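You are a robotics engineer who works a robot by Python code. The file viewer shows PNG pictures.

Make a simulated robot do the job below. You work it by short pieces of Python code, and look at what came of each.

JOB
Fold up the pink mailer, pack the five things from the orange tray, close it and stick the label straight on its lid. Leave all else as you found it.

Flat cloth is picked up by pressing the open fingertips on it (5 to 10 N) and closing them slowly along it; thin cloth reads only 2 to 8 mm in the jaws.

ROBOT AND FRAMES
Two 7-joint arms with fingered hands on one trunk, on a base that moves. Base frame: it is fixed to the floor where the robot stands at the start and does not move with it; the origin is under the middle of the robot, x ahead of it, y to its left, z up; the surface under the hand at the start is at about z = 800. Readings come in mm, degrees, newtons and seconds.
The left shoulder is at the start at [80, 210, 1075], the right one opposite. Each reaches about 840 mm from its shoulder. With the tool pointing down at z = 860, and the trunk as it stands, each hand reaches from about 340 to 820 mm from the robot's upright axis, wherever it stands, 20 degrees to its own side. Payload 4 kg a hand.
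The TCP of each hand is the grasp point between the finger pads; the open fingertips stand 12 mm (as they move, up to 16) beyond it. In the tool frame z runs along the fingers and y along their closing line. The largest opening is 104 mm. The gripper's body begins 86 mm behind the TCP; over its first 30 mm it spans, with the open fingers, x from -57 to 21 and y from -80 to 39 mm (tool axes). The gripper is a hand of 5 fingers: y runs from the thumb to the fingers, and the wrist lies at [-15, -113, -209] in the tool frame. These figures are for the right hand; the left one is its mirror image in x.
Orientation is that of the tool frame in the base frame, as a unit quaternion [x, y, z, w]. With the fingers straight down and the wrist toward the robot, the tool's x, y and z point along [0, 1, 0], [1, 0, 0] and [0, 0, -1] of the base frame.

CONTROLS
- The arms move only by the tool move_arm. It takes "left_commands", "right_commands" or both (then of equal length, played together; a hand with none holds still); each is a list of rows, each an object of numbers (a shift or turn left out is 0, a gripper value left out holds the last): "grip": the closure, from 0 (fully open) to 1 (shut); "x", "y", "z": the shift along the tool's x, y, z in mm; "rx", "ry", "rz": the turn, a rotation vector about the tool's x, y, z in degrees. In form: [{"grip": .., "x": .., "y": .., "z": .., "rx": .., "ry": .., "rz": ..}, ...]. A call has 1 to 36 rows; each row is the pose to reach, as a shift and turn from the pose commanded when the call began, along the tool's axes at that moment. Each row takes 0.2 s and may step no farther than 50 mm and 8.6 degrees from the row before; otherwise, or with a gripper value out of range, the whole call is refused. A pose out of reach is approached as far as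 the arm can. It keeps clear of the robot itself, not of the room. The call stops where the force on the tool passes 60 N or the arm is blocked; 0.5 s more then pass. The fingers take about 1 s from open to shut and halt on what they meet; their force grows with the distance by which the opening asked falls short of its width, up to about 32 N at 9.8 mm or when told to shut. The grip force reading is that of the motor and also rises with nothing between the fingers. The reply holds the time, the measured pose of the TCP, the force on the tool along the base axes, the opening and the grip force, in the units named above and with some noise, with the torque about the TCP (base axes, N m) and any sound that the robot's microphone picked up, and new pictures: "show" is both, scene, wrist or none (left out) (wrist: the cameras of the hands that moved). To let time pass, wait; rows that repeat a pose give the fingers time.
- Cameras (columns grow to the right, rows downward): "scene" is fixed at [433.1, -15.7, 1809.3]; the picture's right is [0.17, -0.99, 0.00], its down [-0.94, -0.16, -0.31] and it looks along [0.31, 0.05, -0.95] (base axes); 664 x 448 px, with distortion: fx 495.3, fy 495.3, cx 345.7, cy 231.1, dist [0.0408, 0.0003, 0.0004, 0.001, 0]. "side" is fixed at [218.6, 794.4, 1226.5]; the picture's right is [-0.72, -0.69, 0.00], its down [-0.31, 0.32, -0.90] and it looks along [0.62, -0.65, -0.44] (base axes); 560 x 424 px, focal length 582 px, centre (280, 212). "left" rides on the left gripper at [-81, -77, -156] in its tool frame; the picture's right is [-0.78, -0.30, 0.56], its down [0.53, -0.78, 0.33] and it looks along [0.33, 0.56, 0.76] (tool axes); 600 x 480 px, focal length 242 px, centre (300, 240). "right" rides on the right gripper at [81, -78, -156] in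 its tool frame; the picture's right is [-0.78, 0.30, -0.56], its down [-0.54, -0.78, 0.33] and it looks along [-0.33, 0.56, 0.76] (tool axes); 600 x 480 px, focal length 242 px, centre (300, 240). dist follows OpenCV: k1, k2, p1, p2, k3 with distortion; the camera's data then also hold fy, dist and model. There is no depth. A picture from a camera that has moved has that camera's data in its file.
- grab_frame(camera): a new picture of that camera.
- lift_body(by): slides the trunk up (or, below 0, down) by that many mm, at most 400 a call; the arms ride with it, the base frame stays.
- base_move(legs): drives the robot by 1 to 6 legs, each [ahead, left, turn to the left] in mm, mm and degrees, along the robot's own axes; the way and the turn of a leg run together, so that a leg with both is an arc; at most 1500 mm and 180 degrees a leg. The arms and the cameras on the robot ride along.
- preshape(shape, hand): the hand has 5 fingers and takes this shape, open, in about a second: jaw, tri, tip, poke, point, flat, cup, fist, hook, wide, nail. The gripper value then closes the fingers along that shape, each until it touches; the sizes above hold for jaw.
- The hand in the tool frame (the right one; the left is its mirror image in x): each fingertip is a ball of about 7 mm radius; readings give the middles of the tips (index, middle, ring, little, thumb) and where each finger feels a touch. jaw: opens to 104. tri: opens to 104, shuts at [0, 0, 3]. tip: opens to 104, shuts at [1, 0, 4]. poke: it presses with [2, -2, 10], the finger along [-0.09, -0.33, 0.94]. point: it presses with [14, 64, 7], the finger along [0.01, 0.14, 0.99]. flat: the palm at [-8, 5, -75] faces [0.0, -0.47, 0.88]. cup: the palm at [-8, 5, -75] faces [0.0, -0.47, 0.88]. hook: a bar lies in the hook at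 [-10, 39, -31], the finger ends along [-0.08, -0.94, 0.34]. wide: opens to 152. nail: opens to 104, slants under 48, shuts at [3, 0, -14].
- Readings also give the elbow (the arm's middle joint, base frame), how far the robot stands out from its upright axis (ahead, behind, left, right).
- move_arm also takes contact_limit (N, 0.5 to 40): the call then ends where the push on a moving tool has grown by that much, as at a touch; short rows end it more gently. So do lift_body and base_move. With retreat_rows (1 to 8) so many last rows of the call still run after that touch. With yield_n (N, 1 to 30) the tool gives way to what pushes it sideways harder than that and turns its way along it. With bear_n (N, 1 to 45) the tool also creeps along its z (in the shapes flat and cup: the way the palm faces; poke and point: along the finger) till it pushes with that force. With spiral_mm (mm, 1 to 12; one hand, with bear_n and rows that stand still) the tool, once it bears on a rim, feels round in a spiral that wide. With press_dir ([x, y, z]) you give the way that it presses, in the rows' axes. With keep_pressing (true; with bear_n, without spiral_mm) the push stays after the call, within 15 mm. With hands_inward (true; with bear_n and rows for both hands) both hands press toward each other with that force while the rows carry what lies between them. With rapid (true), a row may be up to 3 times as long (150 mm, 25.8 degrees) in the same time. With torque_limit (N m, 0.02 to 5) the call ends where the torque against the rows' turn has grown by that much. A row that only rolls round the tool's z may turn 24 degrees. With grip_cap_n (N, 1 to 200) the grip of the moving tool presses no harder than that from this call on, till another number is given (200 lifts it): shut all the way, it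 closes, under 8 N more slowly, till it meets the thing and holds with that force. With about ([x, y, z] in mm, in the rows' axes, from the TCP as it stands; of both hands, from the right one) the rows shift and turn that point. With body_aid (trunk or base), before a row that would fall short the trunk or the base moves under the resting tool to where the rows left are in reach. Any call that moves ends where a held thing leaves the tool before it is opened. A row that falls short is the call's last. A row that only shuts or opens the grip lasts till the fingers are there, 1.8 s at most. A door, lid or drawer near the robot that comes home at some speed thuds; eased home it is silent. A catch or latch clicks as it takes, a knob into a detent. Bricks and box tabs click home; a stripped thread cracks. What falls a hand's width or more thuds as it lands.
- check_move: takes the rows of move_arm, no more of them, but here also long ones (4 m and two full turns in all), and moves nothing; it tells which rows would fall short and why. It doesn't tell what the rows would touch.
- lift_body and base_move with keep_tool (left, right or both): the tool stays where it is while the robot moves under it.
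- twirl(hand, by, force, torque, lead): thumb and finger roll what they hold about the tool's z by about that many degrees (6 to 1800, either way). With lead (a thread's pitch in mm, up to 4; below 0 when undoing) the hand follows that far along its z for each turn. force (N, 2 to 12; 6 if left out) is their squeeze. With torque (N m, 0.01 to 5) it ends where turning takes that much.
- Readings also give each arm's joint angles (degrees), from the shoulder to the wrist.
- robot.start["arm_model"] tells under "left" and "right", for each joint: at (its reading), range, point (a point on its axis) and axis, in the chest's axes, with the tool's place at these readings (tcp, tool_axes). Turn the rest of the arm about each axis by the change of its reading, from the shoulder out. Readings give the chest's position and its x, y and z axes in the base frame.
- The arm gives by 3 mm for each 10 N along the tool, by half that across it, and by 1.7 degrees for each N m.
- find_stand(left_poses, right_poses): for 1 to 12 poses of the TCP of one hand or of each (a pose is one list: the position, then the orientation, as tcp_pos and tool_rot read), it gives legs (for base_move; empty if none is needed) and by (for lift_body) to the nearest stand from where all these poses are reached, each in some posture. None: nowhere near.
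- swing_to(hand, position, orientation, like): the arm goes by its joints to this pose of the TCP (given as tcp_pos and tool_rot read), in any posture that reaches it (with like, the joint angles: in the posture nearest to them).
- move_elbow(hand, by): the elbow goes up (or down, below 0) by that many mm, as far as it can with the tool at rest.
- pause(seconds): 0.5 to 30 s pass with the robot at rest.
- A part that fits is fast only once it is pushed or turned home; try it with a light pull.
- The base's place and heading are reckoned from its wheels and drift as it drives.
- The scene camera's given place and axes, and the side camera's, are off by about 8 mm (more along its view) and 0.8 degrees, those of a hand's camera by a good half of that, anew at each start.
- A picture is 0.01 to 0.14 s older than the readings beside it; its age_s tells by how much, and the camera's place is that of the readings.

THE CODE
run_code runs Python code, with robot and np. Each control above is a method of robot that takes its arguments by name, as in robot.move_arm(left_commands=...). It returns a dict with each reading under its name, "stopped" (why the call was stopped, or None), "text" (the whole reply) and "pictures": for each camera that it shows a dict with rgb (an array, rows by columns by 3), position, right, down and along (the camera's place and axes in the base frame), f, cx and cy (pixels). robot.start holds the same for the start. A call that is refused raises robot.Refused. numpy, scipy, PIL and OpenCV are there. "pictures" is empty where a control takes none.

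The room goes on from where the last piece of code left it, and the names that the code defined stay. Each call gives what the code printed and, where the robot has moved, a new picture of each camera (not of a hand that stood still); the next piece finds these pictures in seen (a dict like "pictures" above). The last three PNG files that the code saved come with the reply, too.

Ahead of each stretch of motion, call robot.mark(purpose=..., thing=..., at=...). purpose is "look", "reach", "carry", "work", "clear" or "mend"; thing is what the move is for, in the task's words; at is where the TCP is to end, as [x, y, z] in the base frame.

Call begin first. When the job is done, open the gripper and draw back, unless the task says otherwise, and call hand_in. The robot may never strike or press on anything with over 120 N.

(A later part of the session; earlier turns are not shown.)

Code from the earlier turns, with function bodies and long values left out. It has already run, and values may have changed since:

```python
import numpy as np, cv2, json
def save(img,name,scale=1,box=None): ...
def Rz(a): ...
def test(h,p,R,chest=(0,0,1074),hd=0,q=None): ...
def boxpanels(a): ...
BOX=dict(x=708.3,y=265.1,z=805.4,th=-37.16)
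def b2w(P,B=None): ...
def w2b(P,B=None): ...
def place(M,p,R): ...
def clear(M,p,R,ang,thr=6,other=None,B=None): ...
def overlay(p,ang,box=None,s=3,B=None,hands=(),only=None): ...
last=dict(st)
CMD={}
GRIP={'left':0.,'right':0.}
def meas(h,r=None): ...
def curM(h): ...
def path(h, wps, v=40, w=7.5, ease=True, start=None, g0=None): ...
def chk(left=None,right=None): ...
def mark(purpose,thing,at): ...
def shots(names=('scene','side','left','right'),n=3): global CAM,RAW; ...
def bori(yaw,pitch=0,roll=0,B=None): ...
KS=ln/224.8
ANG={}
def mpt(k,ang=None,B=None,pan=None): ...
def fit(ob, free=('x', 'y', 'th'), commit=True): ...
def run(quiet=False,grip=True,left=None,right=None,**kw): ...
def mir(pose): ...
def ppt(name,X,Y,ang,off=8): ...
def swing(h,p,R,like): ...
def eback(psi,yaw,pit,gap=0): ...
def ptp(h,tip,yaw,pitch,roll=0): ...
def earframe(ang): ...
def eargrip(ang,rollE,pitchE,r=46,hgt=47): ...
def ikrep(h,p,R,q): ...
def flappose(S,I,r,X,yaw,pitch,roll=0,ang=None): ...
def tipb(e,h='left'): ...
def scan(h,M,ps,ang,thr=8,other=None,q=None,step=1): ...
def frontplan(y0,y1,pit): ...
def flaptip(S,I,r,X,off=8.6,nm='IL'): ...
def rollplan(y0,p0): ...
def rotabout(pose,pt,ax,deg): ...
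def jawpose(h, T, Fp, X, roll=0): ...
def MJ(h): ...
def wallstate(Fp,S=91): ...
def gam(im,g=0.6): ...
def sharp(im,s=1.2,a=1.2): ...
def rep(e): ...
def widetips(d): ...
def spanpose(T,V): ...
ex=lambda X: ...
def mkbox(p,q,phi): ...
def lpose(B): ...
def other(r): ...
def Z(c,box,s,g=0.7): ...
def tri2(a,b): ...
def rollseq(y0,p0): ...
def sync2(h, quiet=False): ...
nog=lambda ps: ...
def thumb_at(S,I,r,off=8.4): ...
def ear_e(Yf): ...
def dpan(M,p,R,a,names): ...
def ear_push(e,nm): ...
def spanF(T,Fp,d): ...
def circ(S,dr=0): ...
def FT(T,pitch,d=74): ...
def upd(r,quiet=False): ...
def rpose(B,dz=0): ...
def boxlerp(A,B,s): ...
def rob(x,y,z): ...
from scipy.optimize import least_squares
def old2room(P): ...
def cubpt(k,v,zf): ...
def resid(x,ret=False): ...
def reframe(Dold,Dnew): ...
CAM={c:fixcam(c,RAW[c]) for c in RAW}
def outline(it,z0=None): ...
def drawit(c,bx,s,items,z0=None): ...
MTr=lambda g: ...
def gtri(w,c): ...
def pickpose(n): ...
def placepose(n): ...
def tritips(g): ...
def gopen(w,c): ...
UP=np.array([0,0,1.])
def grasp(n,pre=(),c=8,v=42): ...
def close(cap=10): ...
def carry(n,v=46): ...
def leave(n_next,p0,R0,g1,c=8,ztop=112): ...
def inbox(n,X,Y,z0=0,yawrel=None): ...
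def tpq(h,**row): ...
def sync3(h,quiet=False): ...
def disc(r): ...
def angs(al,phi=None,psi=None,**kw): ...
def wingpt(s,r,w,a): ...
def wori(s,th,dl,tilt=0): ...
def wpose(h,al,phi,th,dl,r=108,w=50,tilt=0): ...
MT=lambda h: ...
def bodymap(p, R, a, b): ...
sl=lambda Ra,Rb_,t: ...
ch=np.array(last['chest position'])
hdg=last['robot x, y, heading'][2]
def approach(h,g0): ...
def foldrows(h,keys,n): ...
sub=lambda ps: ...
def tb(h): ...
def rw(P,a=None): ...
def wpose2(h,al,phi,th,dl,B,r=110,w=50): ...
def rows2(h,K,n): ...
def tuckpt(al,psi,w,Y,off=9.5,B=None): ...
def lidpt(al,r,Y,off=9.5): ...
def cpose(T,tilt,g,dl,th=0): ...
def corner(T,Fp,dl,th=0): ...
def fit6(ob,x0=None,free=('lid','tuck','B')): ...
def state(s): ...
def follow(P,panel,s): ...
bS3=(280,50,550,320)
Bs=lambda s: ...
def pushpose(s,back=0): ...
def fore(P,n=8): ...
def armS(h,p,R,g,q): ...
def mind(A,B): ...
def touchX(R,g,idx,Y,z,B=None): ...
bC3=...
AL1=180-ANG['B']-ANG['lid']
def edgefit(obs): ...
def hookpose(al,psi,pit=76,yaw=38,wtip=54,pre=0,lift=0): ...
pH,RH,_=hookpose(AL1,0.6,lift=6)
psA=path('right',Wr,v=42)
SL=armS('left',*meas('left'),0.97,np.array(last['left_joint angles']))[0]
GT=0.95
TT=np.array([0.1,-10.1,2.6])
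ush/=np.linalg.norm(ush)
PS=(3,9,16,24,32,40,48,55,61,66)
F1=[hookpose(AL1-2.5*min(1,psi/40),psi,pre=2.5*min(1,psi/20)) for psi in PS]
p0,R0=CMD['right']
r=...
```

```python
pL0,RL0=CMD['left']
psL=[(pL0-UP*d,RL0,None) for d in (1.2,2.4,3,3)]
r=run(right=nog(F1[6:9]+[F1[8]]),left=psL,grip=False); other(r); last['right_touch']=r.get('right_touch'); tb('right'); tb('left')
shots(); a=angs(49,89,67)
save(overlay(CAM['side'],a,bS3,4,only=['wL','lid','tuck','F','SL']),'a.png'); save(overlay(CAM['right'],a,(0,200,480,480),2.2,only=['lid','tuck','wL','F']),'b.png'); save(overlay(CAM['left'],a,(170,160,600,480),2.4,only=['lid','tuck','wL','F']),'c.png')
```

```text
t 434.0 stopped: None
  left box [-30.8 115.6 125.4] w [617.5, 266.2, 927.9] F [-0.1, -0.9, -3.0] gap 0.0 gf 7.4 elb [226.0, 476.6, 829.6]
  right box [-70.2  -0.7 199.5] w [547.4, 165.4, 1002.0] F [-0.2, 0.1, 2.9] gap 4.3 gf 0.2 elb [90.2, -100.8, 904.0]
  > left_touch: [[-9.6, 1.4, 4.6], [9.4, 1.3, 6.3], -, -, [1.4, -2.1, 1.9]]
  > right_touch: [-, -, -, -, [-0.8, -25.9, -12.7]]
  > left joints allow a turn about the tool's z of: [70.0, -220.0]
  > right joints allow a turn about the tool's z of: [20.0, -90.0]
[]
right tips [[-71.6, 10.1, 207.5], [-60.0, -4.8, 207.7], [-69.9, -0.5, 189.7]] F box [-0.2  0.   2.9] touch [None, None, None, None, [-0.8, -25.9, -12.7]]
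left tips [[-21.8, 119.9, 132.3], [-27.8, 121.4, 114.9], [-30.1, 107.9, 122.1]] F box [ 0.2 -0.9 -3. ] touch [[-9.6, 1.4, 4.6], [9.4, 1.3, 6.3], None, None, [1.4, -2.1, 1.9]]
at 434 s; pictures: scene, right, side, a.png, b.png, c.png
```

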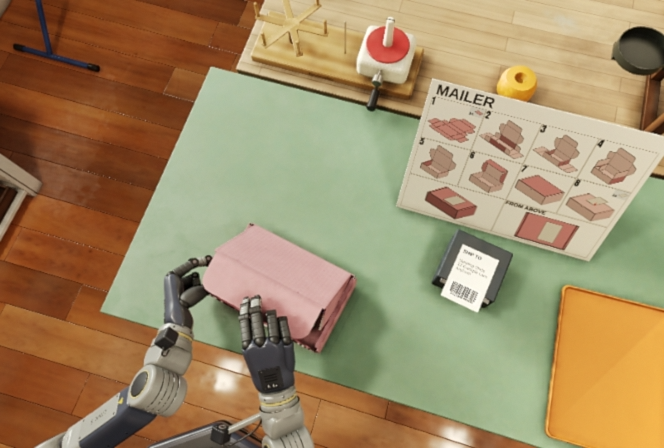

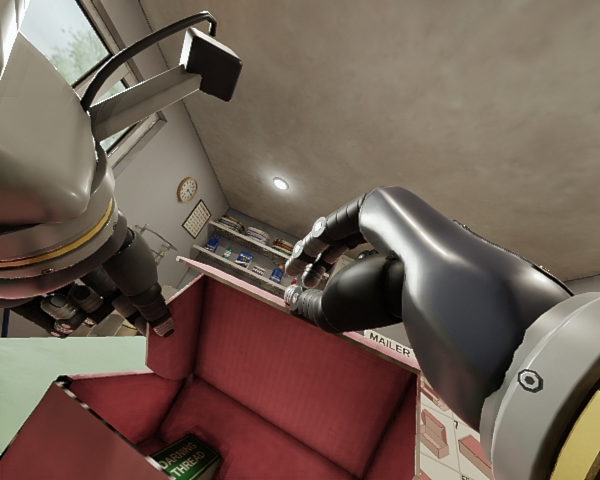

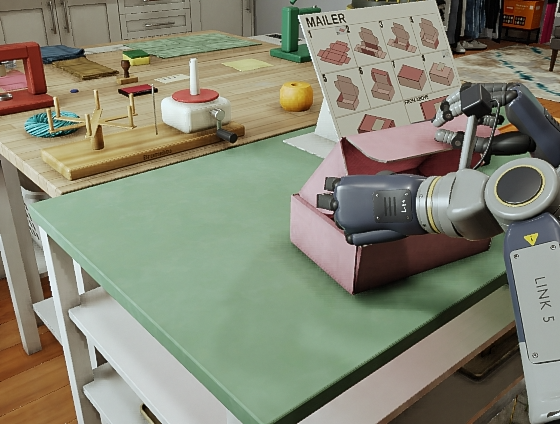

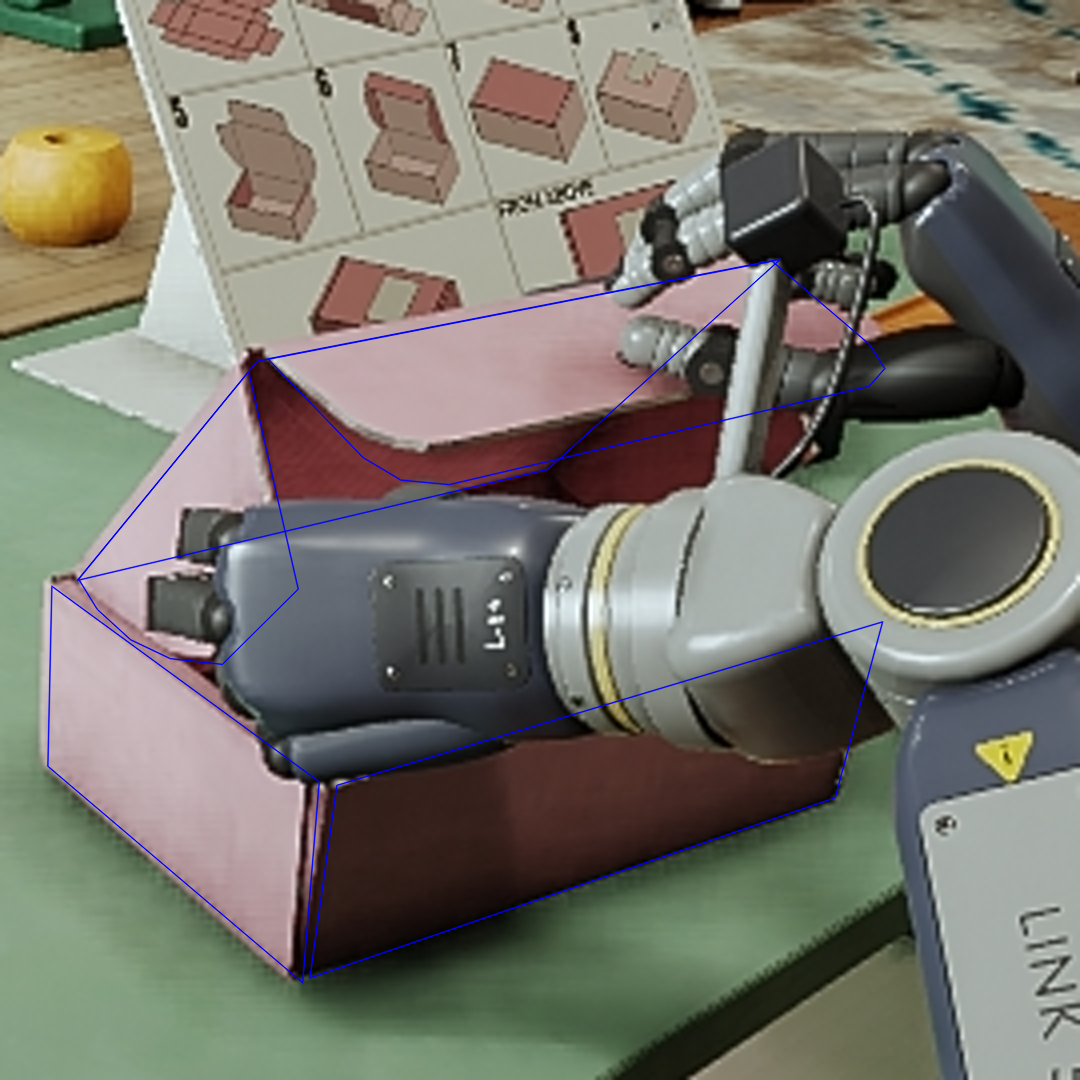

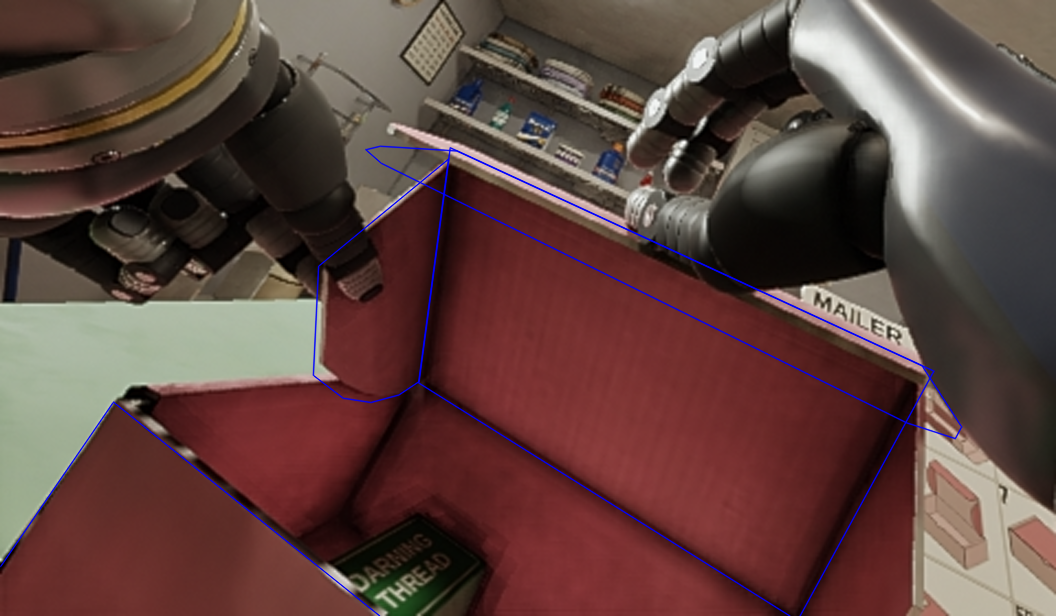

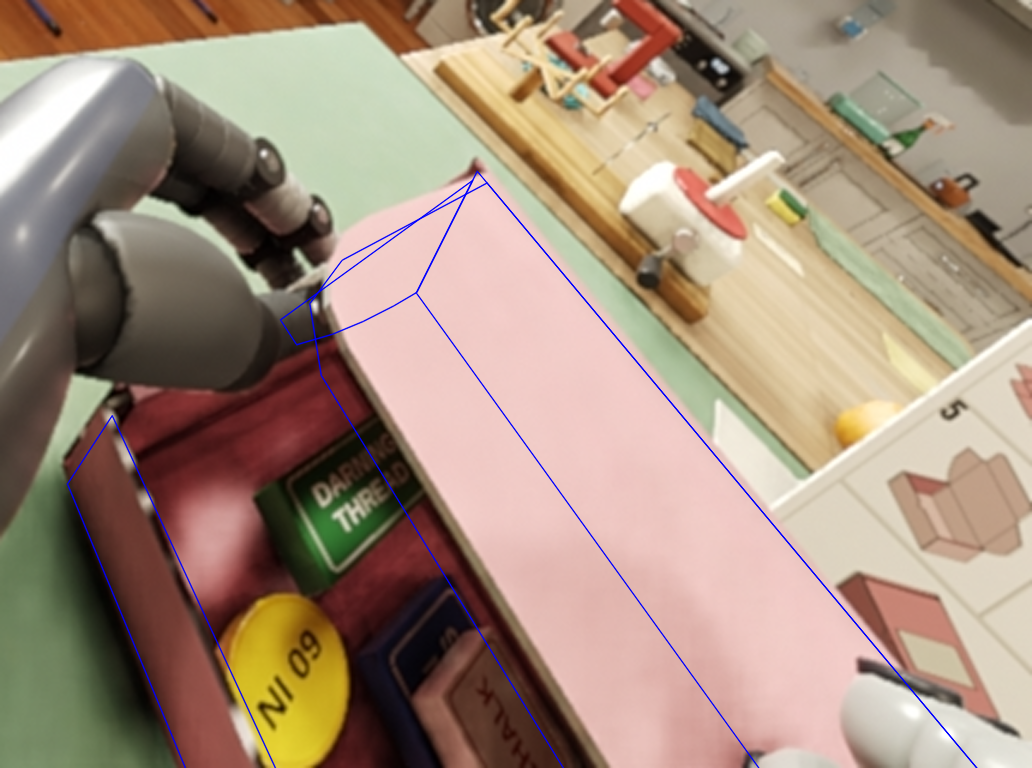

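```python
sync3('left'); sync3('right')
pL0,RL0=CMD['left']; bL=w2b(pL0); Rpark=wori(1,12,35); gw=0.84
Wl=[(b2w(bL+[-16,2,1]),RL0,gw,12),(b2w(bL+[-34,7,7]),RL0,gw,20),(b2w([-78,165,145]),sl(RL0,Rpark,0.3),0.75),(b2w([-45,240,155]),Rpark,0.6)]
GRIPsave=dict(GRIP); st=(pL0-UP*3,RL0)
psL=path('left',[(w[0]-UP*3,*w[1:]) for w in Wl],v=36,start=st,g0=gw); print(len(psL))
pR,RRr,_=hookpose(49,68,pre=1); SR=armS('right',pR,RRr,GT,np.array(last['right_joint angles']))[0]
chk(left=psL); q=scan('left',MT('left'),psL,angs(48,89,68),thr=9,other=SR,step=3)
def cg(al,psi,w,r_,yaw,offT=9.8,offF=9.8,Y=0):
    T=tuckpt(al,psi,w,Y,offT); Fp=lidpt(al,r_,Y,offF)
    def mk(x):
        R=bori(yaw,x[0],0); return b2w(T)-R@tritips(x[1])[4],R,x[1]
    def res(x):
        p,R,g=mk(x); return (w2b(p+R@tritips(g)[0])-Fp)[[0,2]]
    s=least_squares(res,[30,0.5],x_scale=[30,0.5]); return mk(s.x),s.x,T
q=np.array(last['right_joint angles'])
for al,psi,w in [(38,90,53),(33,98,52),(28,103,52),(23,104,50)]:
    (p,R,g),x,T=cg(al,psi,w,134,22); q,e,ea,P=test('right',p,R,ch,hdg,q); a=angs(al,89,psi)
    print(al,psi,np.round(T),np.round(x,2),np.round(q),'tip',np.round(ppt('tuck',296+66/KS,0,a,0)[0]),clear(MTr(g),p,R,a,12),[(round(d[0]),str(d[1])) for d in dpan((MTr(g)[0][np.char.startswith(MTr(g)[1],'rf')],MTr(g)[1][np.char.startswith(MTr(g)[1],'rf')]),p,R,a,['lid','tuck'])])
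print('wall top',mpt('nL')@np.eye(3) is None, w2b(mpt('nL')))
```

```text
left cmd-meas [ 0.1 -0.2  0.1] deg 0.22 cmd-record [0.2 0.1 0.4] 0.0
right cmd-meas [ 0.8  1.1 -1. ] deg 0.39 cmd-record [-0.1  0.8 -0.6] 0.01
12
check: every row is in reach
left fingertips at the last pose, as now bent (base frame): [[645.0, 381.0, 959.0], [644.0, 391.0, 944.0], [639.0, 458.0, 971.0], [639.0, 470.0, 965.0], [631.0, 388.0, 951.0]]
0 [-36, 116, 123] [-19, 14, -11, 104, -52, -69, 126]  tuck-th1:5 wL-th3:1
1 [-48, 118, 124] [-24, 12, -6, 107, -53, -69, 125]  wL-th3:2
3 [-70, 140, 135] [-25, 6, 3, 117, -41, -62, 110]  
6 [-70, 184, 145] [-9, 8, 16, 121, 12, -61, 59]  
9 [-53, 221, 150] [16, 25, 10, 105, 42, -81, 29]  
38 90 [-79.   0. 130.] [26.3  0.4] [ 10.  39. -43. 104.   9. -71.  22.] tip [-80.   0. 114.] lid-ff3:1 tuck-th3:1 [(11, 'rf2'), (11, 'rf2')]
33 98 [-78.   0. 112.] [36.4  0.5] [ 15.  27. -46. 108.   0. -55.  20.] tip [-75.   0.  95.] lid-ff3:1 tuck-th3:1 [(8, 'rf2'), (7, 'rf2')]
28 103 [-76.   0.  96.] [44.9  0.5] [ 18.  16. -48. 108.  -6. -38.  18.] tip [-70.   0.  80.] lid-ff3:1 tuck-th3:1 [(5, 'rf2'), (5, 'rf2')]
23 104 [-77.   0.  84.] [49.7  0.5] [ 20.  10. -48. 106.  -9. -27.  15.] tip [-69.   0.  67.] F-th3:5 lid-ff3:1 tuck-th3:1 [(4, 'rf2'), (4, 'rf2')]
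wall top False [-83.2  10.7  73.3]
at 434 s; pictures: scene, side
```

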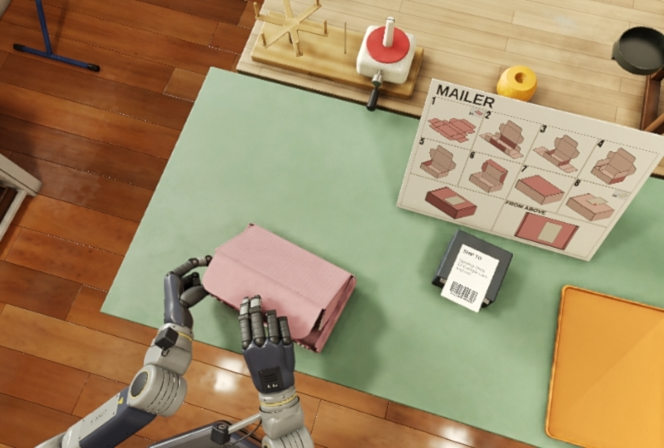

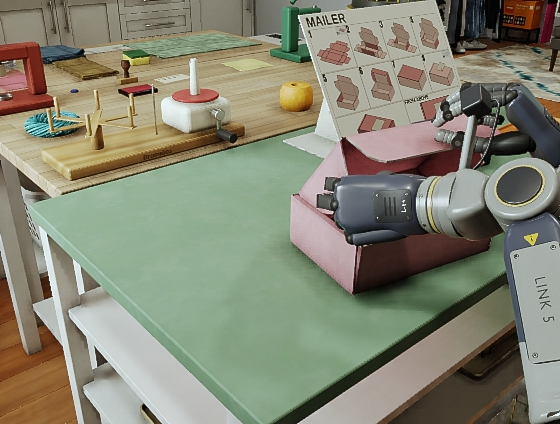

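```python
pR0,RR0=CMD['right']
dv=Rz(BOX['th'])@np.array([0.5,0,-8.])
r=run(right=[(pR0+dv*0.5,RR0,None),(pR0+dv,RR0,None)],left=[(pL0-UP*2,RL0,None),(pL0-UP*4,RL0,None)],grip=False); last['right_touch']=r.get('right_touch'); tb('right'); tb('left')
if r.get('right_touch') and r['right_touch'][4] is not None and not r['bad']:
    mark('clear','left lid wing',Wl[-1][0])
    r=run(left=[(*CMD['left'],gw)],quiet=True); print(r['left_force'],r['right_force'],r.get('left_touch'),r.get('right_touch'))
    psL=path('left',[(w[0]-UP*2,*w[1:]) for w in Wl],v=36)
    r=run(left=psL,grip_cap_n=200); other(r); last['right_touch']=r.get('right_touch'); tb('right')
shots(); a=angs(47,89,66)
save(overlay(CAM['side'],a,bS3,4,only=['wL','lid','tuck','F','SL']),'a.png'); save(overlay(CAM['right'],a,(0,200,480,480),2.2,only=['lid','tuck','wL','F']),'b.png'); save(overlay(CAM['left'],a,(240,130,600,480),2.8,only=['lid','tuck','wL','F']),'c.png')
```

```text
t 434.9 stopped: None
  left box [-30.7 116.2 120.6] w [617.7, 266.8, 923.1] F [-0.5, -0.4, -1.4] gap 0.0 gf 6.9 elb [224.3, 479.9, 827.3]
  right box [-69.4  -0.3 192.5] w [548.3, 165.5, 995.0] F [0.1, 1.2, 4.4] gap 4.5 gf 0.3 elb [89.2, -97.5, 905.6]
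  > left_touch: [[-8.2, 1.8, 4.8], [7.7, 1.8, 5.8], -, -, [0.7, -2.9, 1.9]]
  > right_touch: [-, -, -, -, [-1.2, -27.1, -13.1]]
  > left joints allow a turn about the tool's z of: [60.0, -220.0]
  > right joints allow a turn about the tool's z of: [320.0, -90.0]
right tips [[-70.8, 10.5, 200.4], [-59.2, -4.5, 200.7], [-69.0, -0.2, 182.7]] F box [-0.2  1.2  4.4] touch [None, None, None, None, [-1.2, -27.1, -13.1]]
left tips [[-22.9, 121.0, 127.1], [-27.5, 122.2, 111.7], [-29.2, 107.2, 118.3]] F box [-0.4 -0.5 -1.4] touch [[-8.2, 1.8, 4.8], [7.7, 1.8, 5.8], None, None, [0.7, -2.9, 1.9]]
[0.2, -0.5, 0.3] [-1.9, 0.8, 3.1] None [None, None, None, None, [-1.1, -27.9, -13.1]]
t 439.3 stopped: None
  left box [-44.9 241.  152. ] w [638.6, 390.6, 954.5] F [-0.6, -0.2, -0.3] gap 41.4 gf 0.0 elb [317.3, 528.6, 863.2]
  right box [-70.1   0.3 191.9] w [547.8, 166.3, 994.4] F [-0.2, 1.0, 2.0] gap 6.5 gf 0.1 elb [89.2, -97.5, 905.6]
  > right_touch: [-, -, -, -, [-1.5, -27.7, -12.4]]
  > left joints allow a turn about the tool's z of: [110.0, -150.0]
[]
right tips [[-71.4, 11.2, 199.8], [-59.9, -3.8, 200.1], [-69.2, 0.2, 180.8]] F box [-0.5  0.9  2. ] touch [None, None, None, None, [-1.5, -27.7, -12.4]]
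at 439 s; pictures: scene, right, left, side, a.png, b.png, c.png
```

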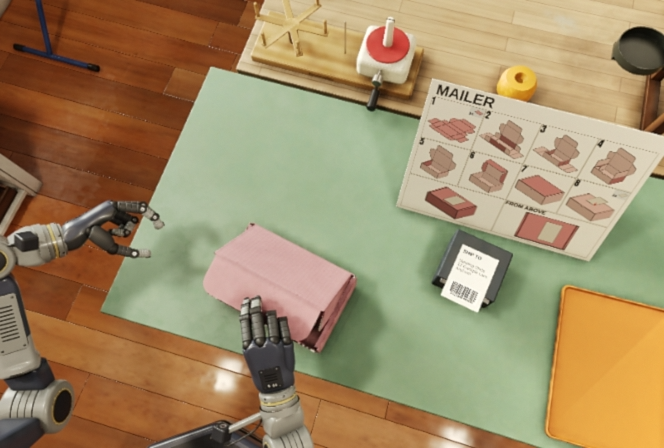

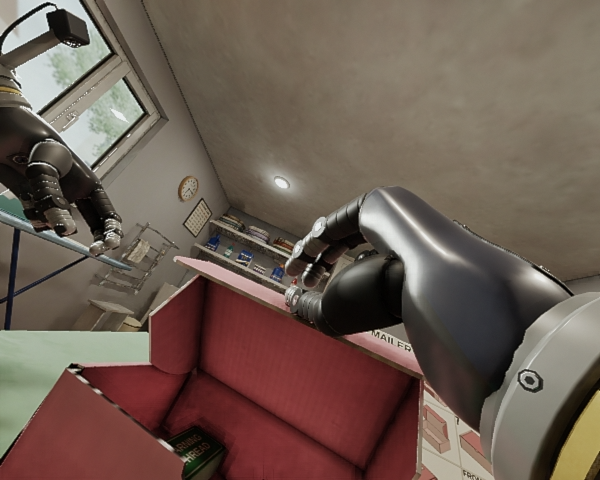

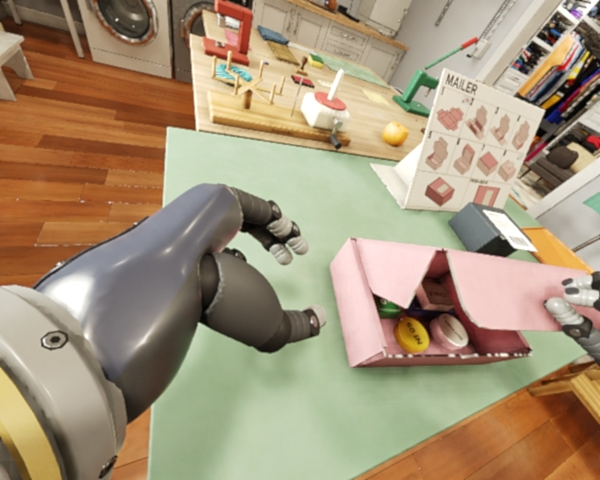

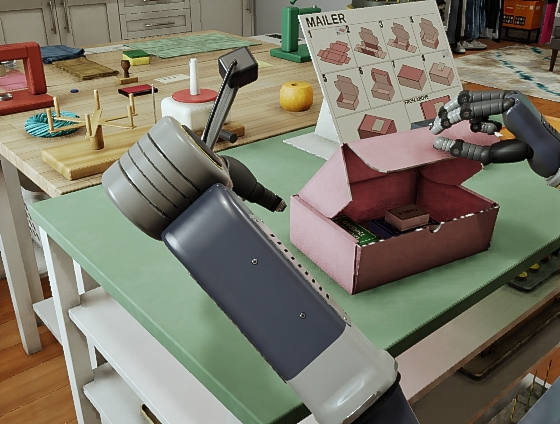

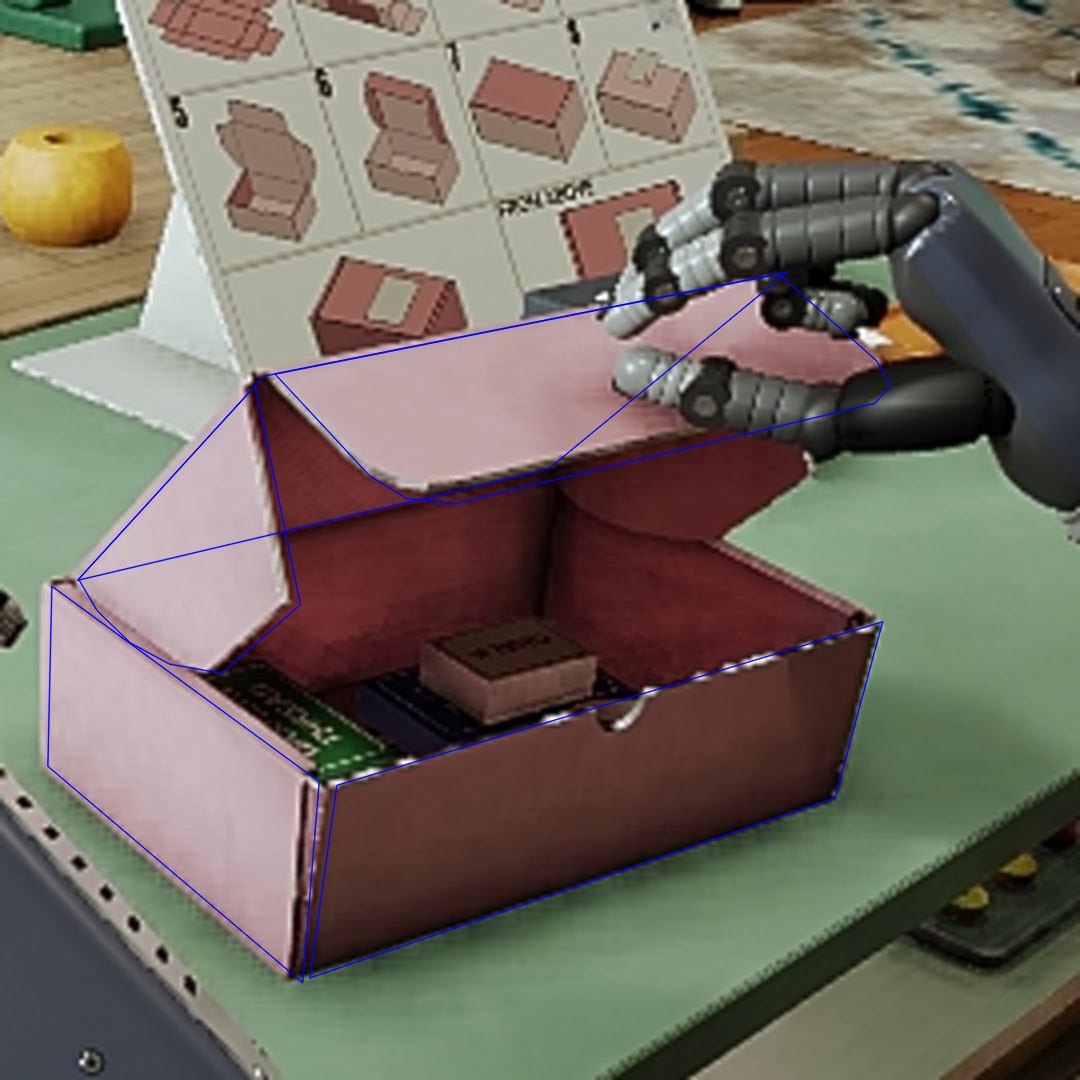

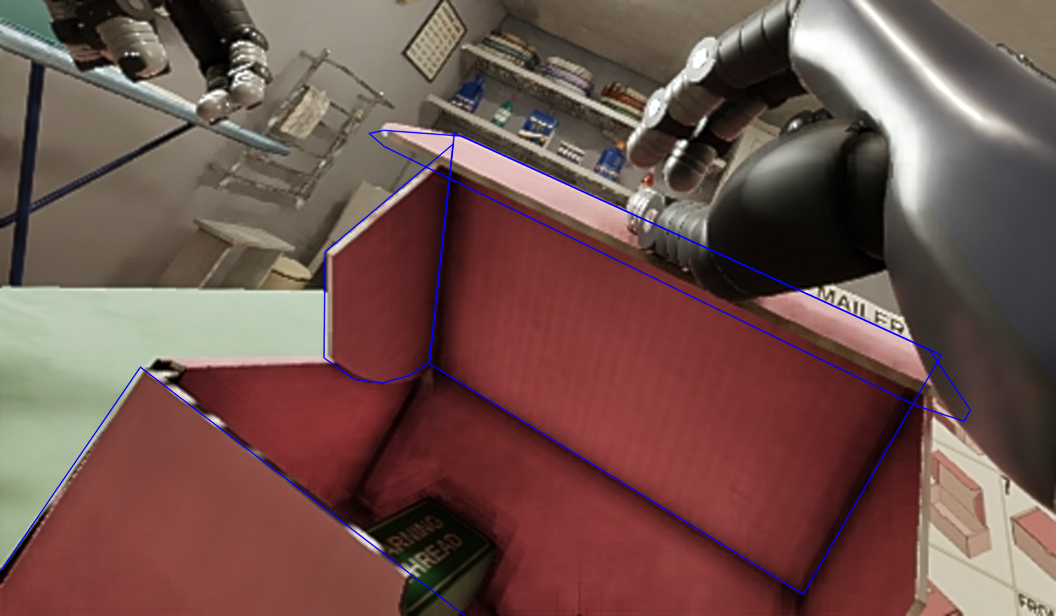

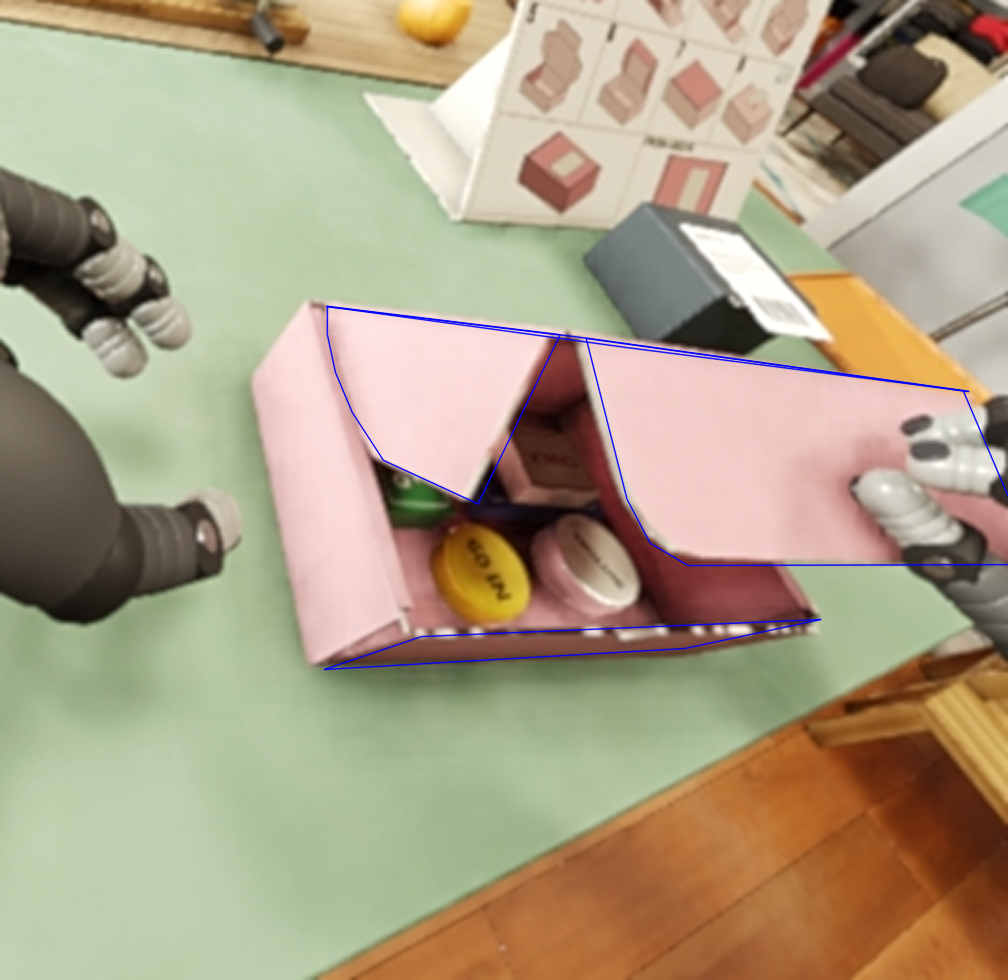

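```python
bL3=(240,130,600,480); bR3=(0,200,480,480); ANG.update(lid=180-ANG['B']-46.5,tuck=64)
ob=[('side',bS3,4,{'cFL':(294,981),'cBL':(42,766),'lidL':(254,378),'fL':(326,786),'fR':(879,621),'wL':(288,599),'wR':(808,466),'FR':(835,797)}),
    ('left',bL3,2.8,{'lidL':(568,335),'fL':(408,632),'fR':(816,622),'cFL':(312,663),'cBL':(254,380),'wL':(470,498),'hL':(330,306)}),
    ('right',bR3,2.2,{'fL':(150,368),'wL':(332,252),'wL2':(332,360),'hL':(432,366)})]
fit(ob,('x','y','th','B','lid','F','wL','wR'),commit=True); AL2=180-ANG['B']-ANG['lid']; print('alpha',AL2)
E=edgefit([('left',bL3,2.8,(720,559)),('left',bL3,2.8,(880,561)),('right',bR3,2.2,(520,212)),('right',bR3,2.2,(860,358)),('side',bS3,4,(440,486)),('side',bS3,4,(690,434))])
e=rw(np.array([[E[0],0,E[1]]]))[0]; PSI=np.degrees(np.arctan2(e[1],e[0]-151)); print('len',np.hypot(e[0]-151,e[1]),'psi',PSI); ANG['tuck']=PSI
sync3('right'); T=tb('right'); t=boxpanels(ANG)['tuck'][0]; loc=(T[4]-t[1])@t[0]; print('thumb w,off',loc[0]-296*KS,-loc[2],'wall',w2b(mpt('nL')))
K3=np.array([(AL2,PSI,loc[0]-296*KS,76,38,0.95,-loc[2]-1),(43,78,46,62,30,0.72,9.3),(38,90,47,50,20,0.52,8.8),(33,99,48,43,12,0.48,8.5),(28.5,104,49,44,10,0.5,8.5)])
def k3pose(k):
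    R=bori(k[4],k[3],0); return b2w(tuckpt(k[0],k[1],k[2],0,k[6]))-R@tritips(k[5])[4],R,float(k[5])
ks=[np.array([np.interp(t,np.arange(len(K3)),K3[:,j]) for j in range(7)]) for t in np.linspace(0,len(K3)-1,14)]
F3=[k3pose(k) for k in ks]; print(np.round(F3[0][0]-CMD['right'][0],1)); F3=F3[1:]
chk(right=F3); q=scan('right',MTr,F3,lambda i:angs(ks[i+1][0],89,ks[i+1][1]),thr=9)
print([np.round(w2b(e[0]+e[1]@tritips(e[2])[4])).tolist() for e in F3[-4:]])
```

```text
{'x': 616.6, 'y': 146.2, 'th': -16.7, 'B': 87.8, 'lid': 45.4, 'F': 86.1, 'wL': 89.6, 'wR': 91.6} res {'si:wR': (0.2, 2.1), 'le:lidL': (0.4, -2.2), 'le:fL': (2.8, -1.6), 'le:hL': (-1.3, -1.8), 'ri:fL': (-1.1, -1.5), 'ri:hL': (0.6, -1.6)}
alpha 46.770564219612275
[-88.8 164.2] [-0.8 -0.4 -4.4  2.7  2.1  0.8]
len 68.8936081467849 psi 62.590718125645054
right cmd-meas [ 0.8  0.1 -1.4] deg 0.28 cmd-record [-0.1  0.   0. ] 0.01
right tips [[-73.1, 10.2, 199.8], [-61.4, -4.6, 200.1], [-70.8, -0.7, 180.8]] F box [-0.5  0.9  2. ] touch [None, None, None, None, [-1.5, -27.7, -12.4]]
thumb w,off 46.95836867737893 11.07563961399733 wall [-83.1  10.7  73.3]
[-0.2 -0.1 -0.5]
check: every row is in reach
right fingertips at the last pose, as now bent (base frame): [[580.0, 172.0, 931.0], [578.0, 154.0, 931.0], [524.0, 144.0, 962.0], [517.0, 133.0, 967.0], [564.0, 165.0, 918.0]]
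0 [-71, 1, 186] [57, 29, -89, 104, 66, 7, -37]  tuck-th3:1
1 [-69, 2, 183] [42, 12, -63, 107, 58, -11, -44]  tuck-th3:0
2 [-67, 3, 179] [25, 10, -46, 109, 33, -17, -23]  tuck-th3:0
3 [-64, 5, 174] [15, 10, -37, 110, 14, -22, -6]  tuck-th3:0
4 [-62, 5, 169] [8, 11, -32, 111, 1, -28, 5]  tuck-th3:-0
5 [-58, 6, 164] [3, 14, -30, 111, -8, -35, 14]  tuck-th3:-0
6 [-56, 6, 158] [0, 15, -29, 110, -14, -40, 19]  lid-ff3:7 tuck-th3:-0
7 [-54, 6, 151] [-2, 16, -29, 109, -19, -44, 23]  lid-ff3:7 tuck-th3:-0
8 [-52, 5, 145] [-5, 18, -28, 108, -22, -48, 26]  lid-ff3:7 tuck-th3:-1
9 [-50, 5, 139] [-7, 18, -27, 107, -25, -50, 29]  lid-ff3:7 tuck-th3:-1
10 [-50, 4, 134] [-7, 17, -27, 107, -27, -49, 30]  lid-ff3:6 tuck-th3:-1
11 [-50, 4, 129] [-8, 17, -27, 106, -29, -48, 32]  lid-ff3:5 tuck-th3:-1
12 [-50, 4, 125] [-8, 16, -26, 106, -31, -48, 34]  lid-ff3:4 tuck-th3:-1
[[-73.0, -0.0, 114.0], [-73.0, 0.0, 109.0], [-73.0, -0.0, 104.0], [-72.0, 0.0, 100.0]]
at 439 s; pictures: scene, side
```

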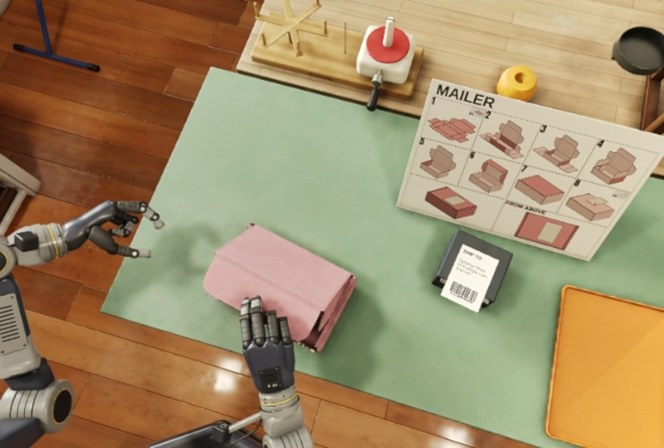

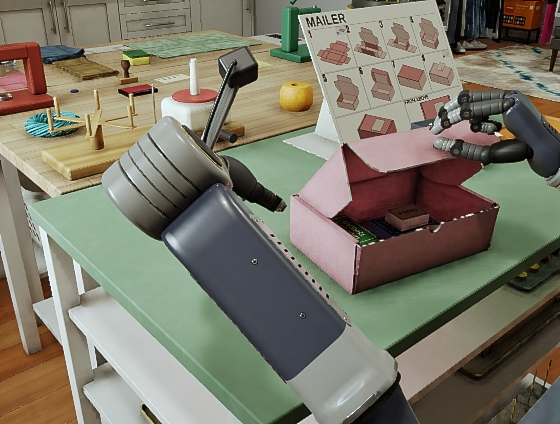

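```python
K3[3,3]=40; K3[4,3]=42; K3[2,3]=48
ks=[np.array([np.interp(t,np.arange(len(K3)),K3[:,j]) for j in range(7)]) for t in np.linspace(0,len(K3)-1,14)]
F3=[k3pose(k) for k in ks][1:]
mark('work','tuck flap of the mailer',F3[-1][0])
r=run(right=F3[:10]); other(r); last['right_touch']=r.get('right_touch'); tb('right'); print(r['right_fingertips'],ks[10][:3])
shots(); a=angs(ks[10][0],89,ks[10][1])
save(overlay(CAM['side'],a,bS3,4,only=['wL','lid','tuck','F','SL']),'a.png'); save(overlay(CAM['left'],a,bL3,2.8,only=['lid','tuck','wL','F']),'c.png')
```

```text
t 441.9 stopped: None
  left box [-49.2 240.9 151.8] w [638.8, 391.1, 954.3] F [0.5, -0.3, -0.3] gap 41.4 gf 0.1 elb [316.5, 527.1, 862.1]
  right box [-48.6   4.7 137. ] w [571.4, 164.7, 939.5] F [-0.8, -0.3, 2.2] gap 52.1 gf 0.1 elb [132.5, 72.7, 837.7]
  > right_touch: [-, -, -, -, [-2.0, -38.3, 10.8]]
  > right joints allow a turn about the tool's z of: [190.0, -250.0]
[]
right tips [[-22.7, 19.6, 156.3], [-18.4, 1.6, 155.1], [-72.0, 0.3, 112.6]] F box [-0.7 -0.5  2.2] touch [None, None, None, None, [-2.0, -38.3, 10.8]]
[[9.4, 34.1, 3.6], [-9.1, 33.8, 4.8], [-24.8, -6.9, -55.5], [-35.9, -7.7, -62.2], [0.4, -33.9, 3.3]] [32.7 99.4 48.1]
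at 442 s; pictures: scene, right, side, a.png, c.png
```

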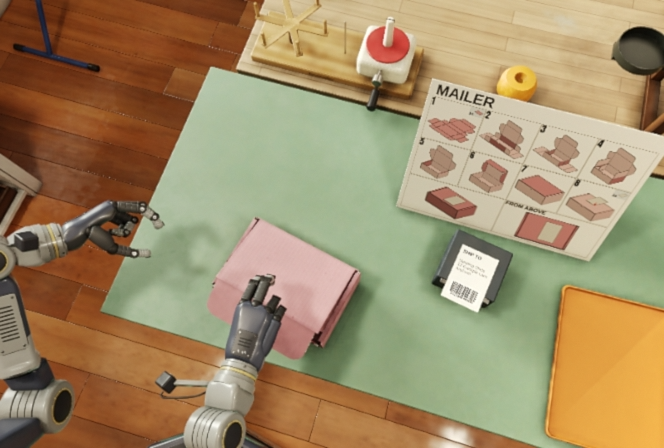

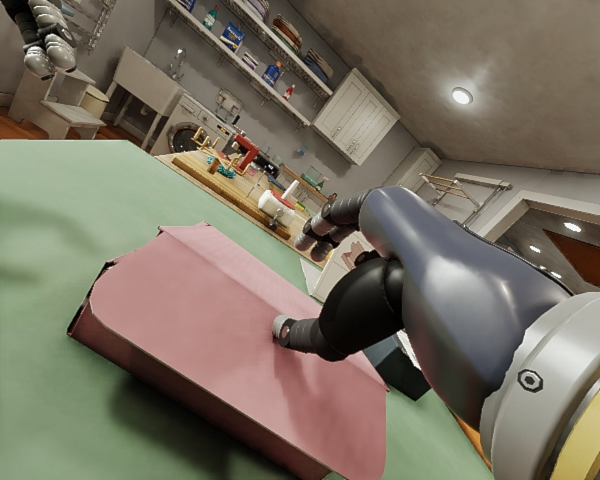

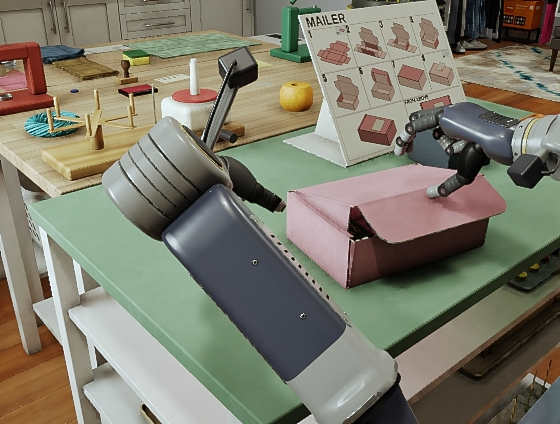

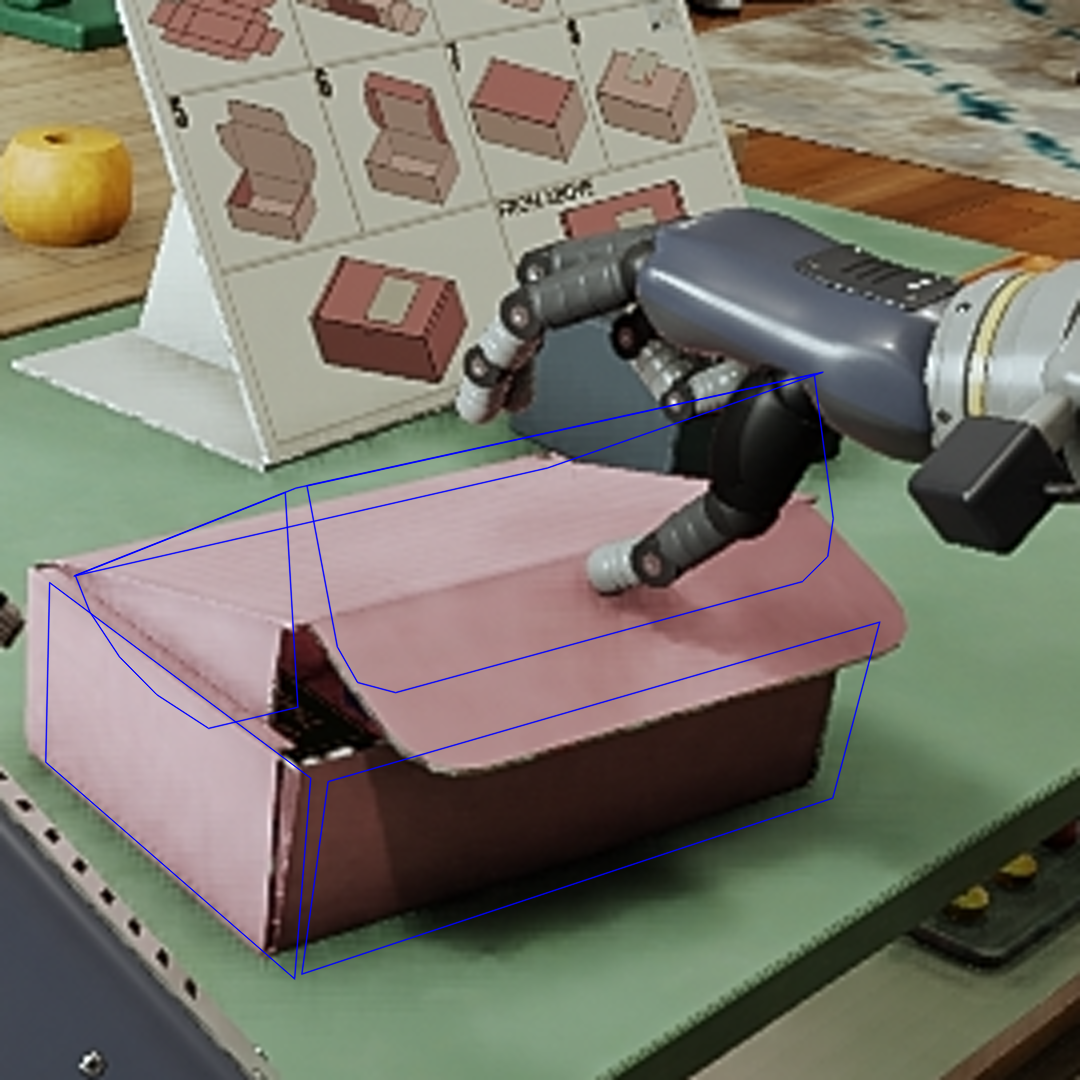

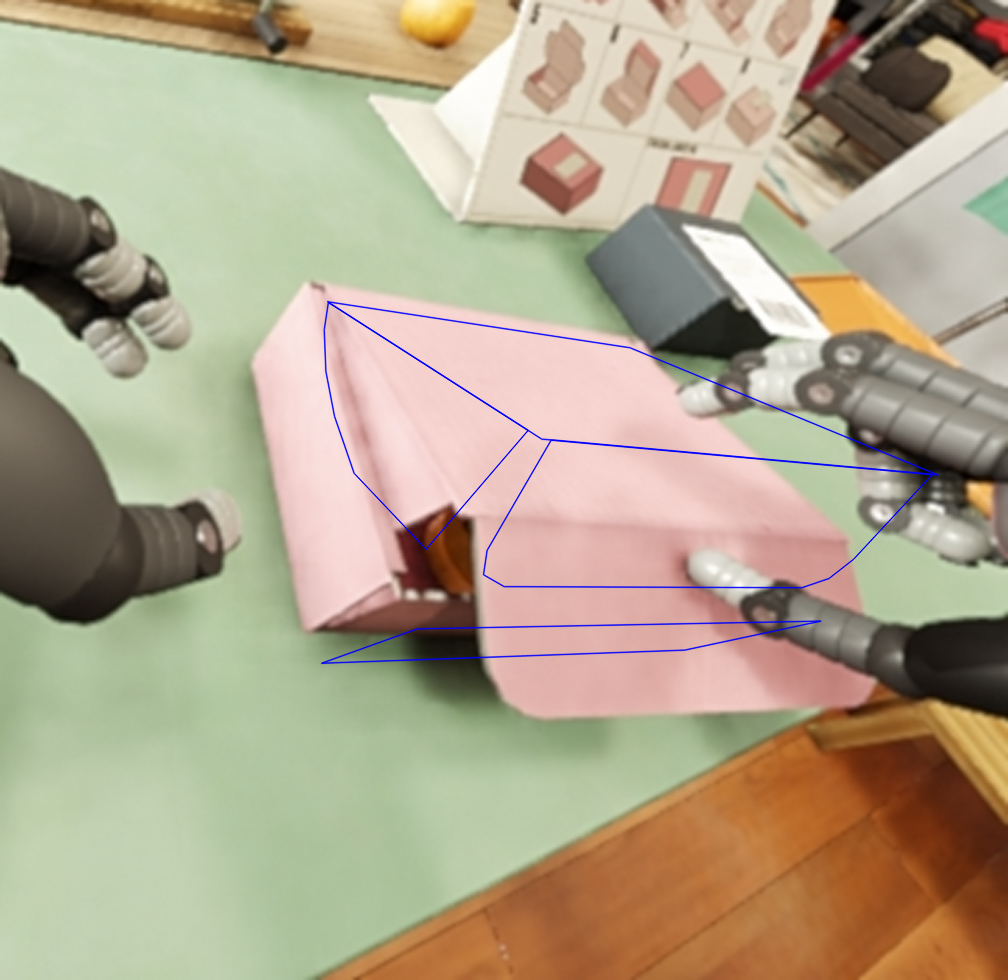

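```python
p0,R0=CMD['right']; Q=Rz(BOX['th'])
W=[(p0+Q@[-2,0,14],R0,None,12),(p0+Q@[-20,0,45],R0,None,22),(p0+Q@[-85,0,62],R0,0.75,32)]
ps=path('right',W)
mark('mend','tuck flap of the mailer',ps[-1][0])
r=run(right=ps); other(r); last['right_touch']=r.get('right_touch')
shots()
save(Z('side',(270,130,530,310),4,0.7),'a.png'); save(Z('left',(300,200,600,420),3.5,0.9),'b.png'); save(Z('scene',bC3,5,0.8),'c.png')
```

```text
t 444.3 stopped: None
  left box [-49.3 240.8 151.9] w [638.7, 391.0, 954.4] F [0.0, 0.3, 0.1] gap 41.4 gf 0.1 elb [316.5, 527.1, 862.1]
  right box [-133.3    4.7  198.6] w [490.3, 189.1, 1001.1] F [0.1, -0.7, -0.8] gap 24.4 gf 0.1 elb [141.3, 82.7, 839.3]
  > right joints allow a turn about the tool's z of: [200.0, -260.0]
[]
at 444 s; pictures: scene, right, side, a.png, b.png, c.png
```

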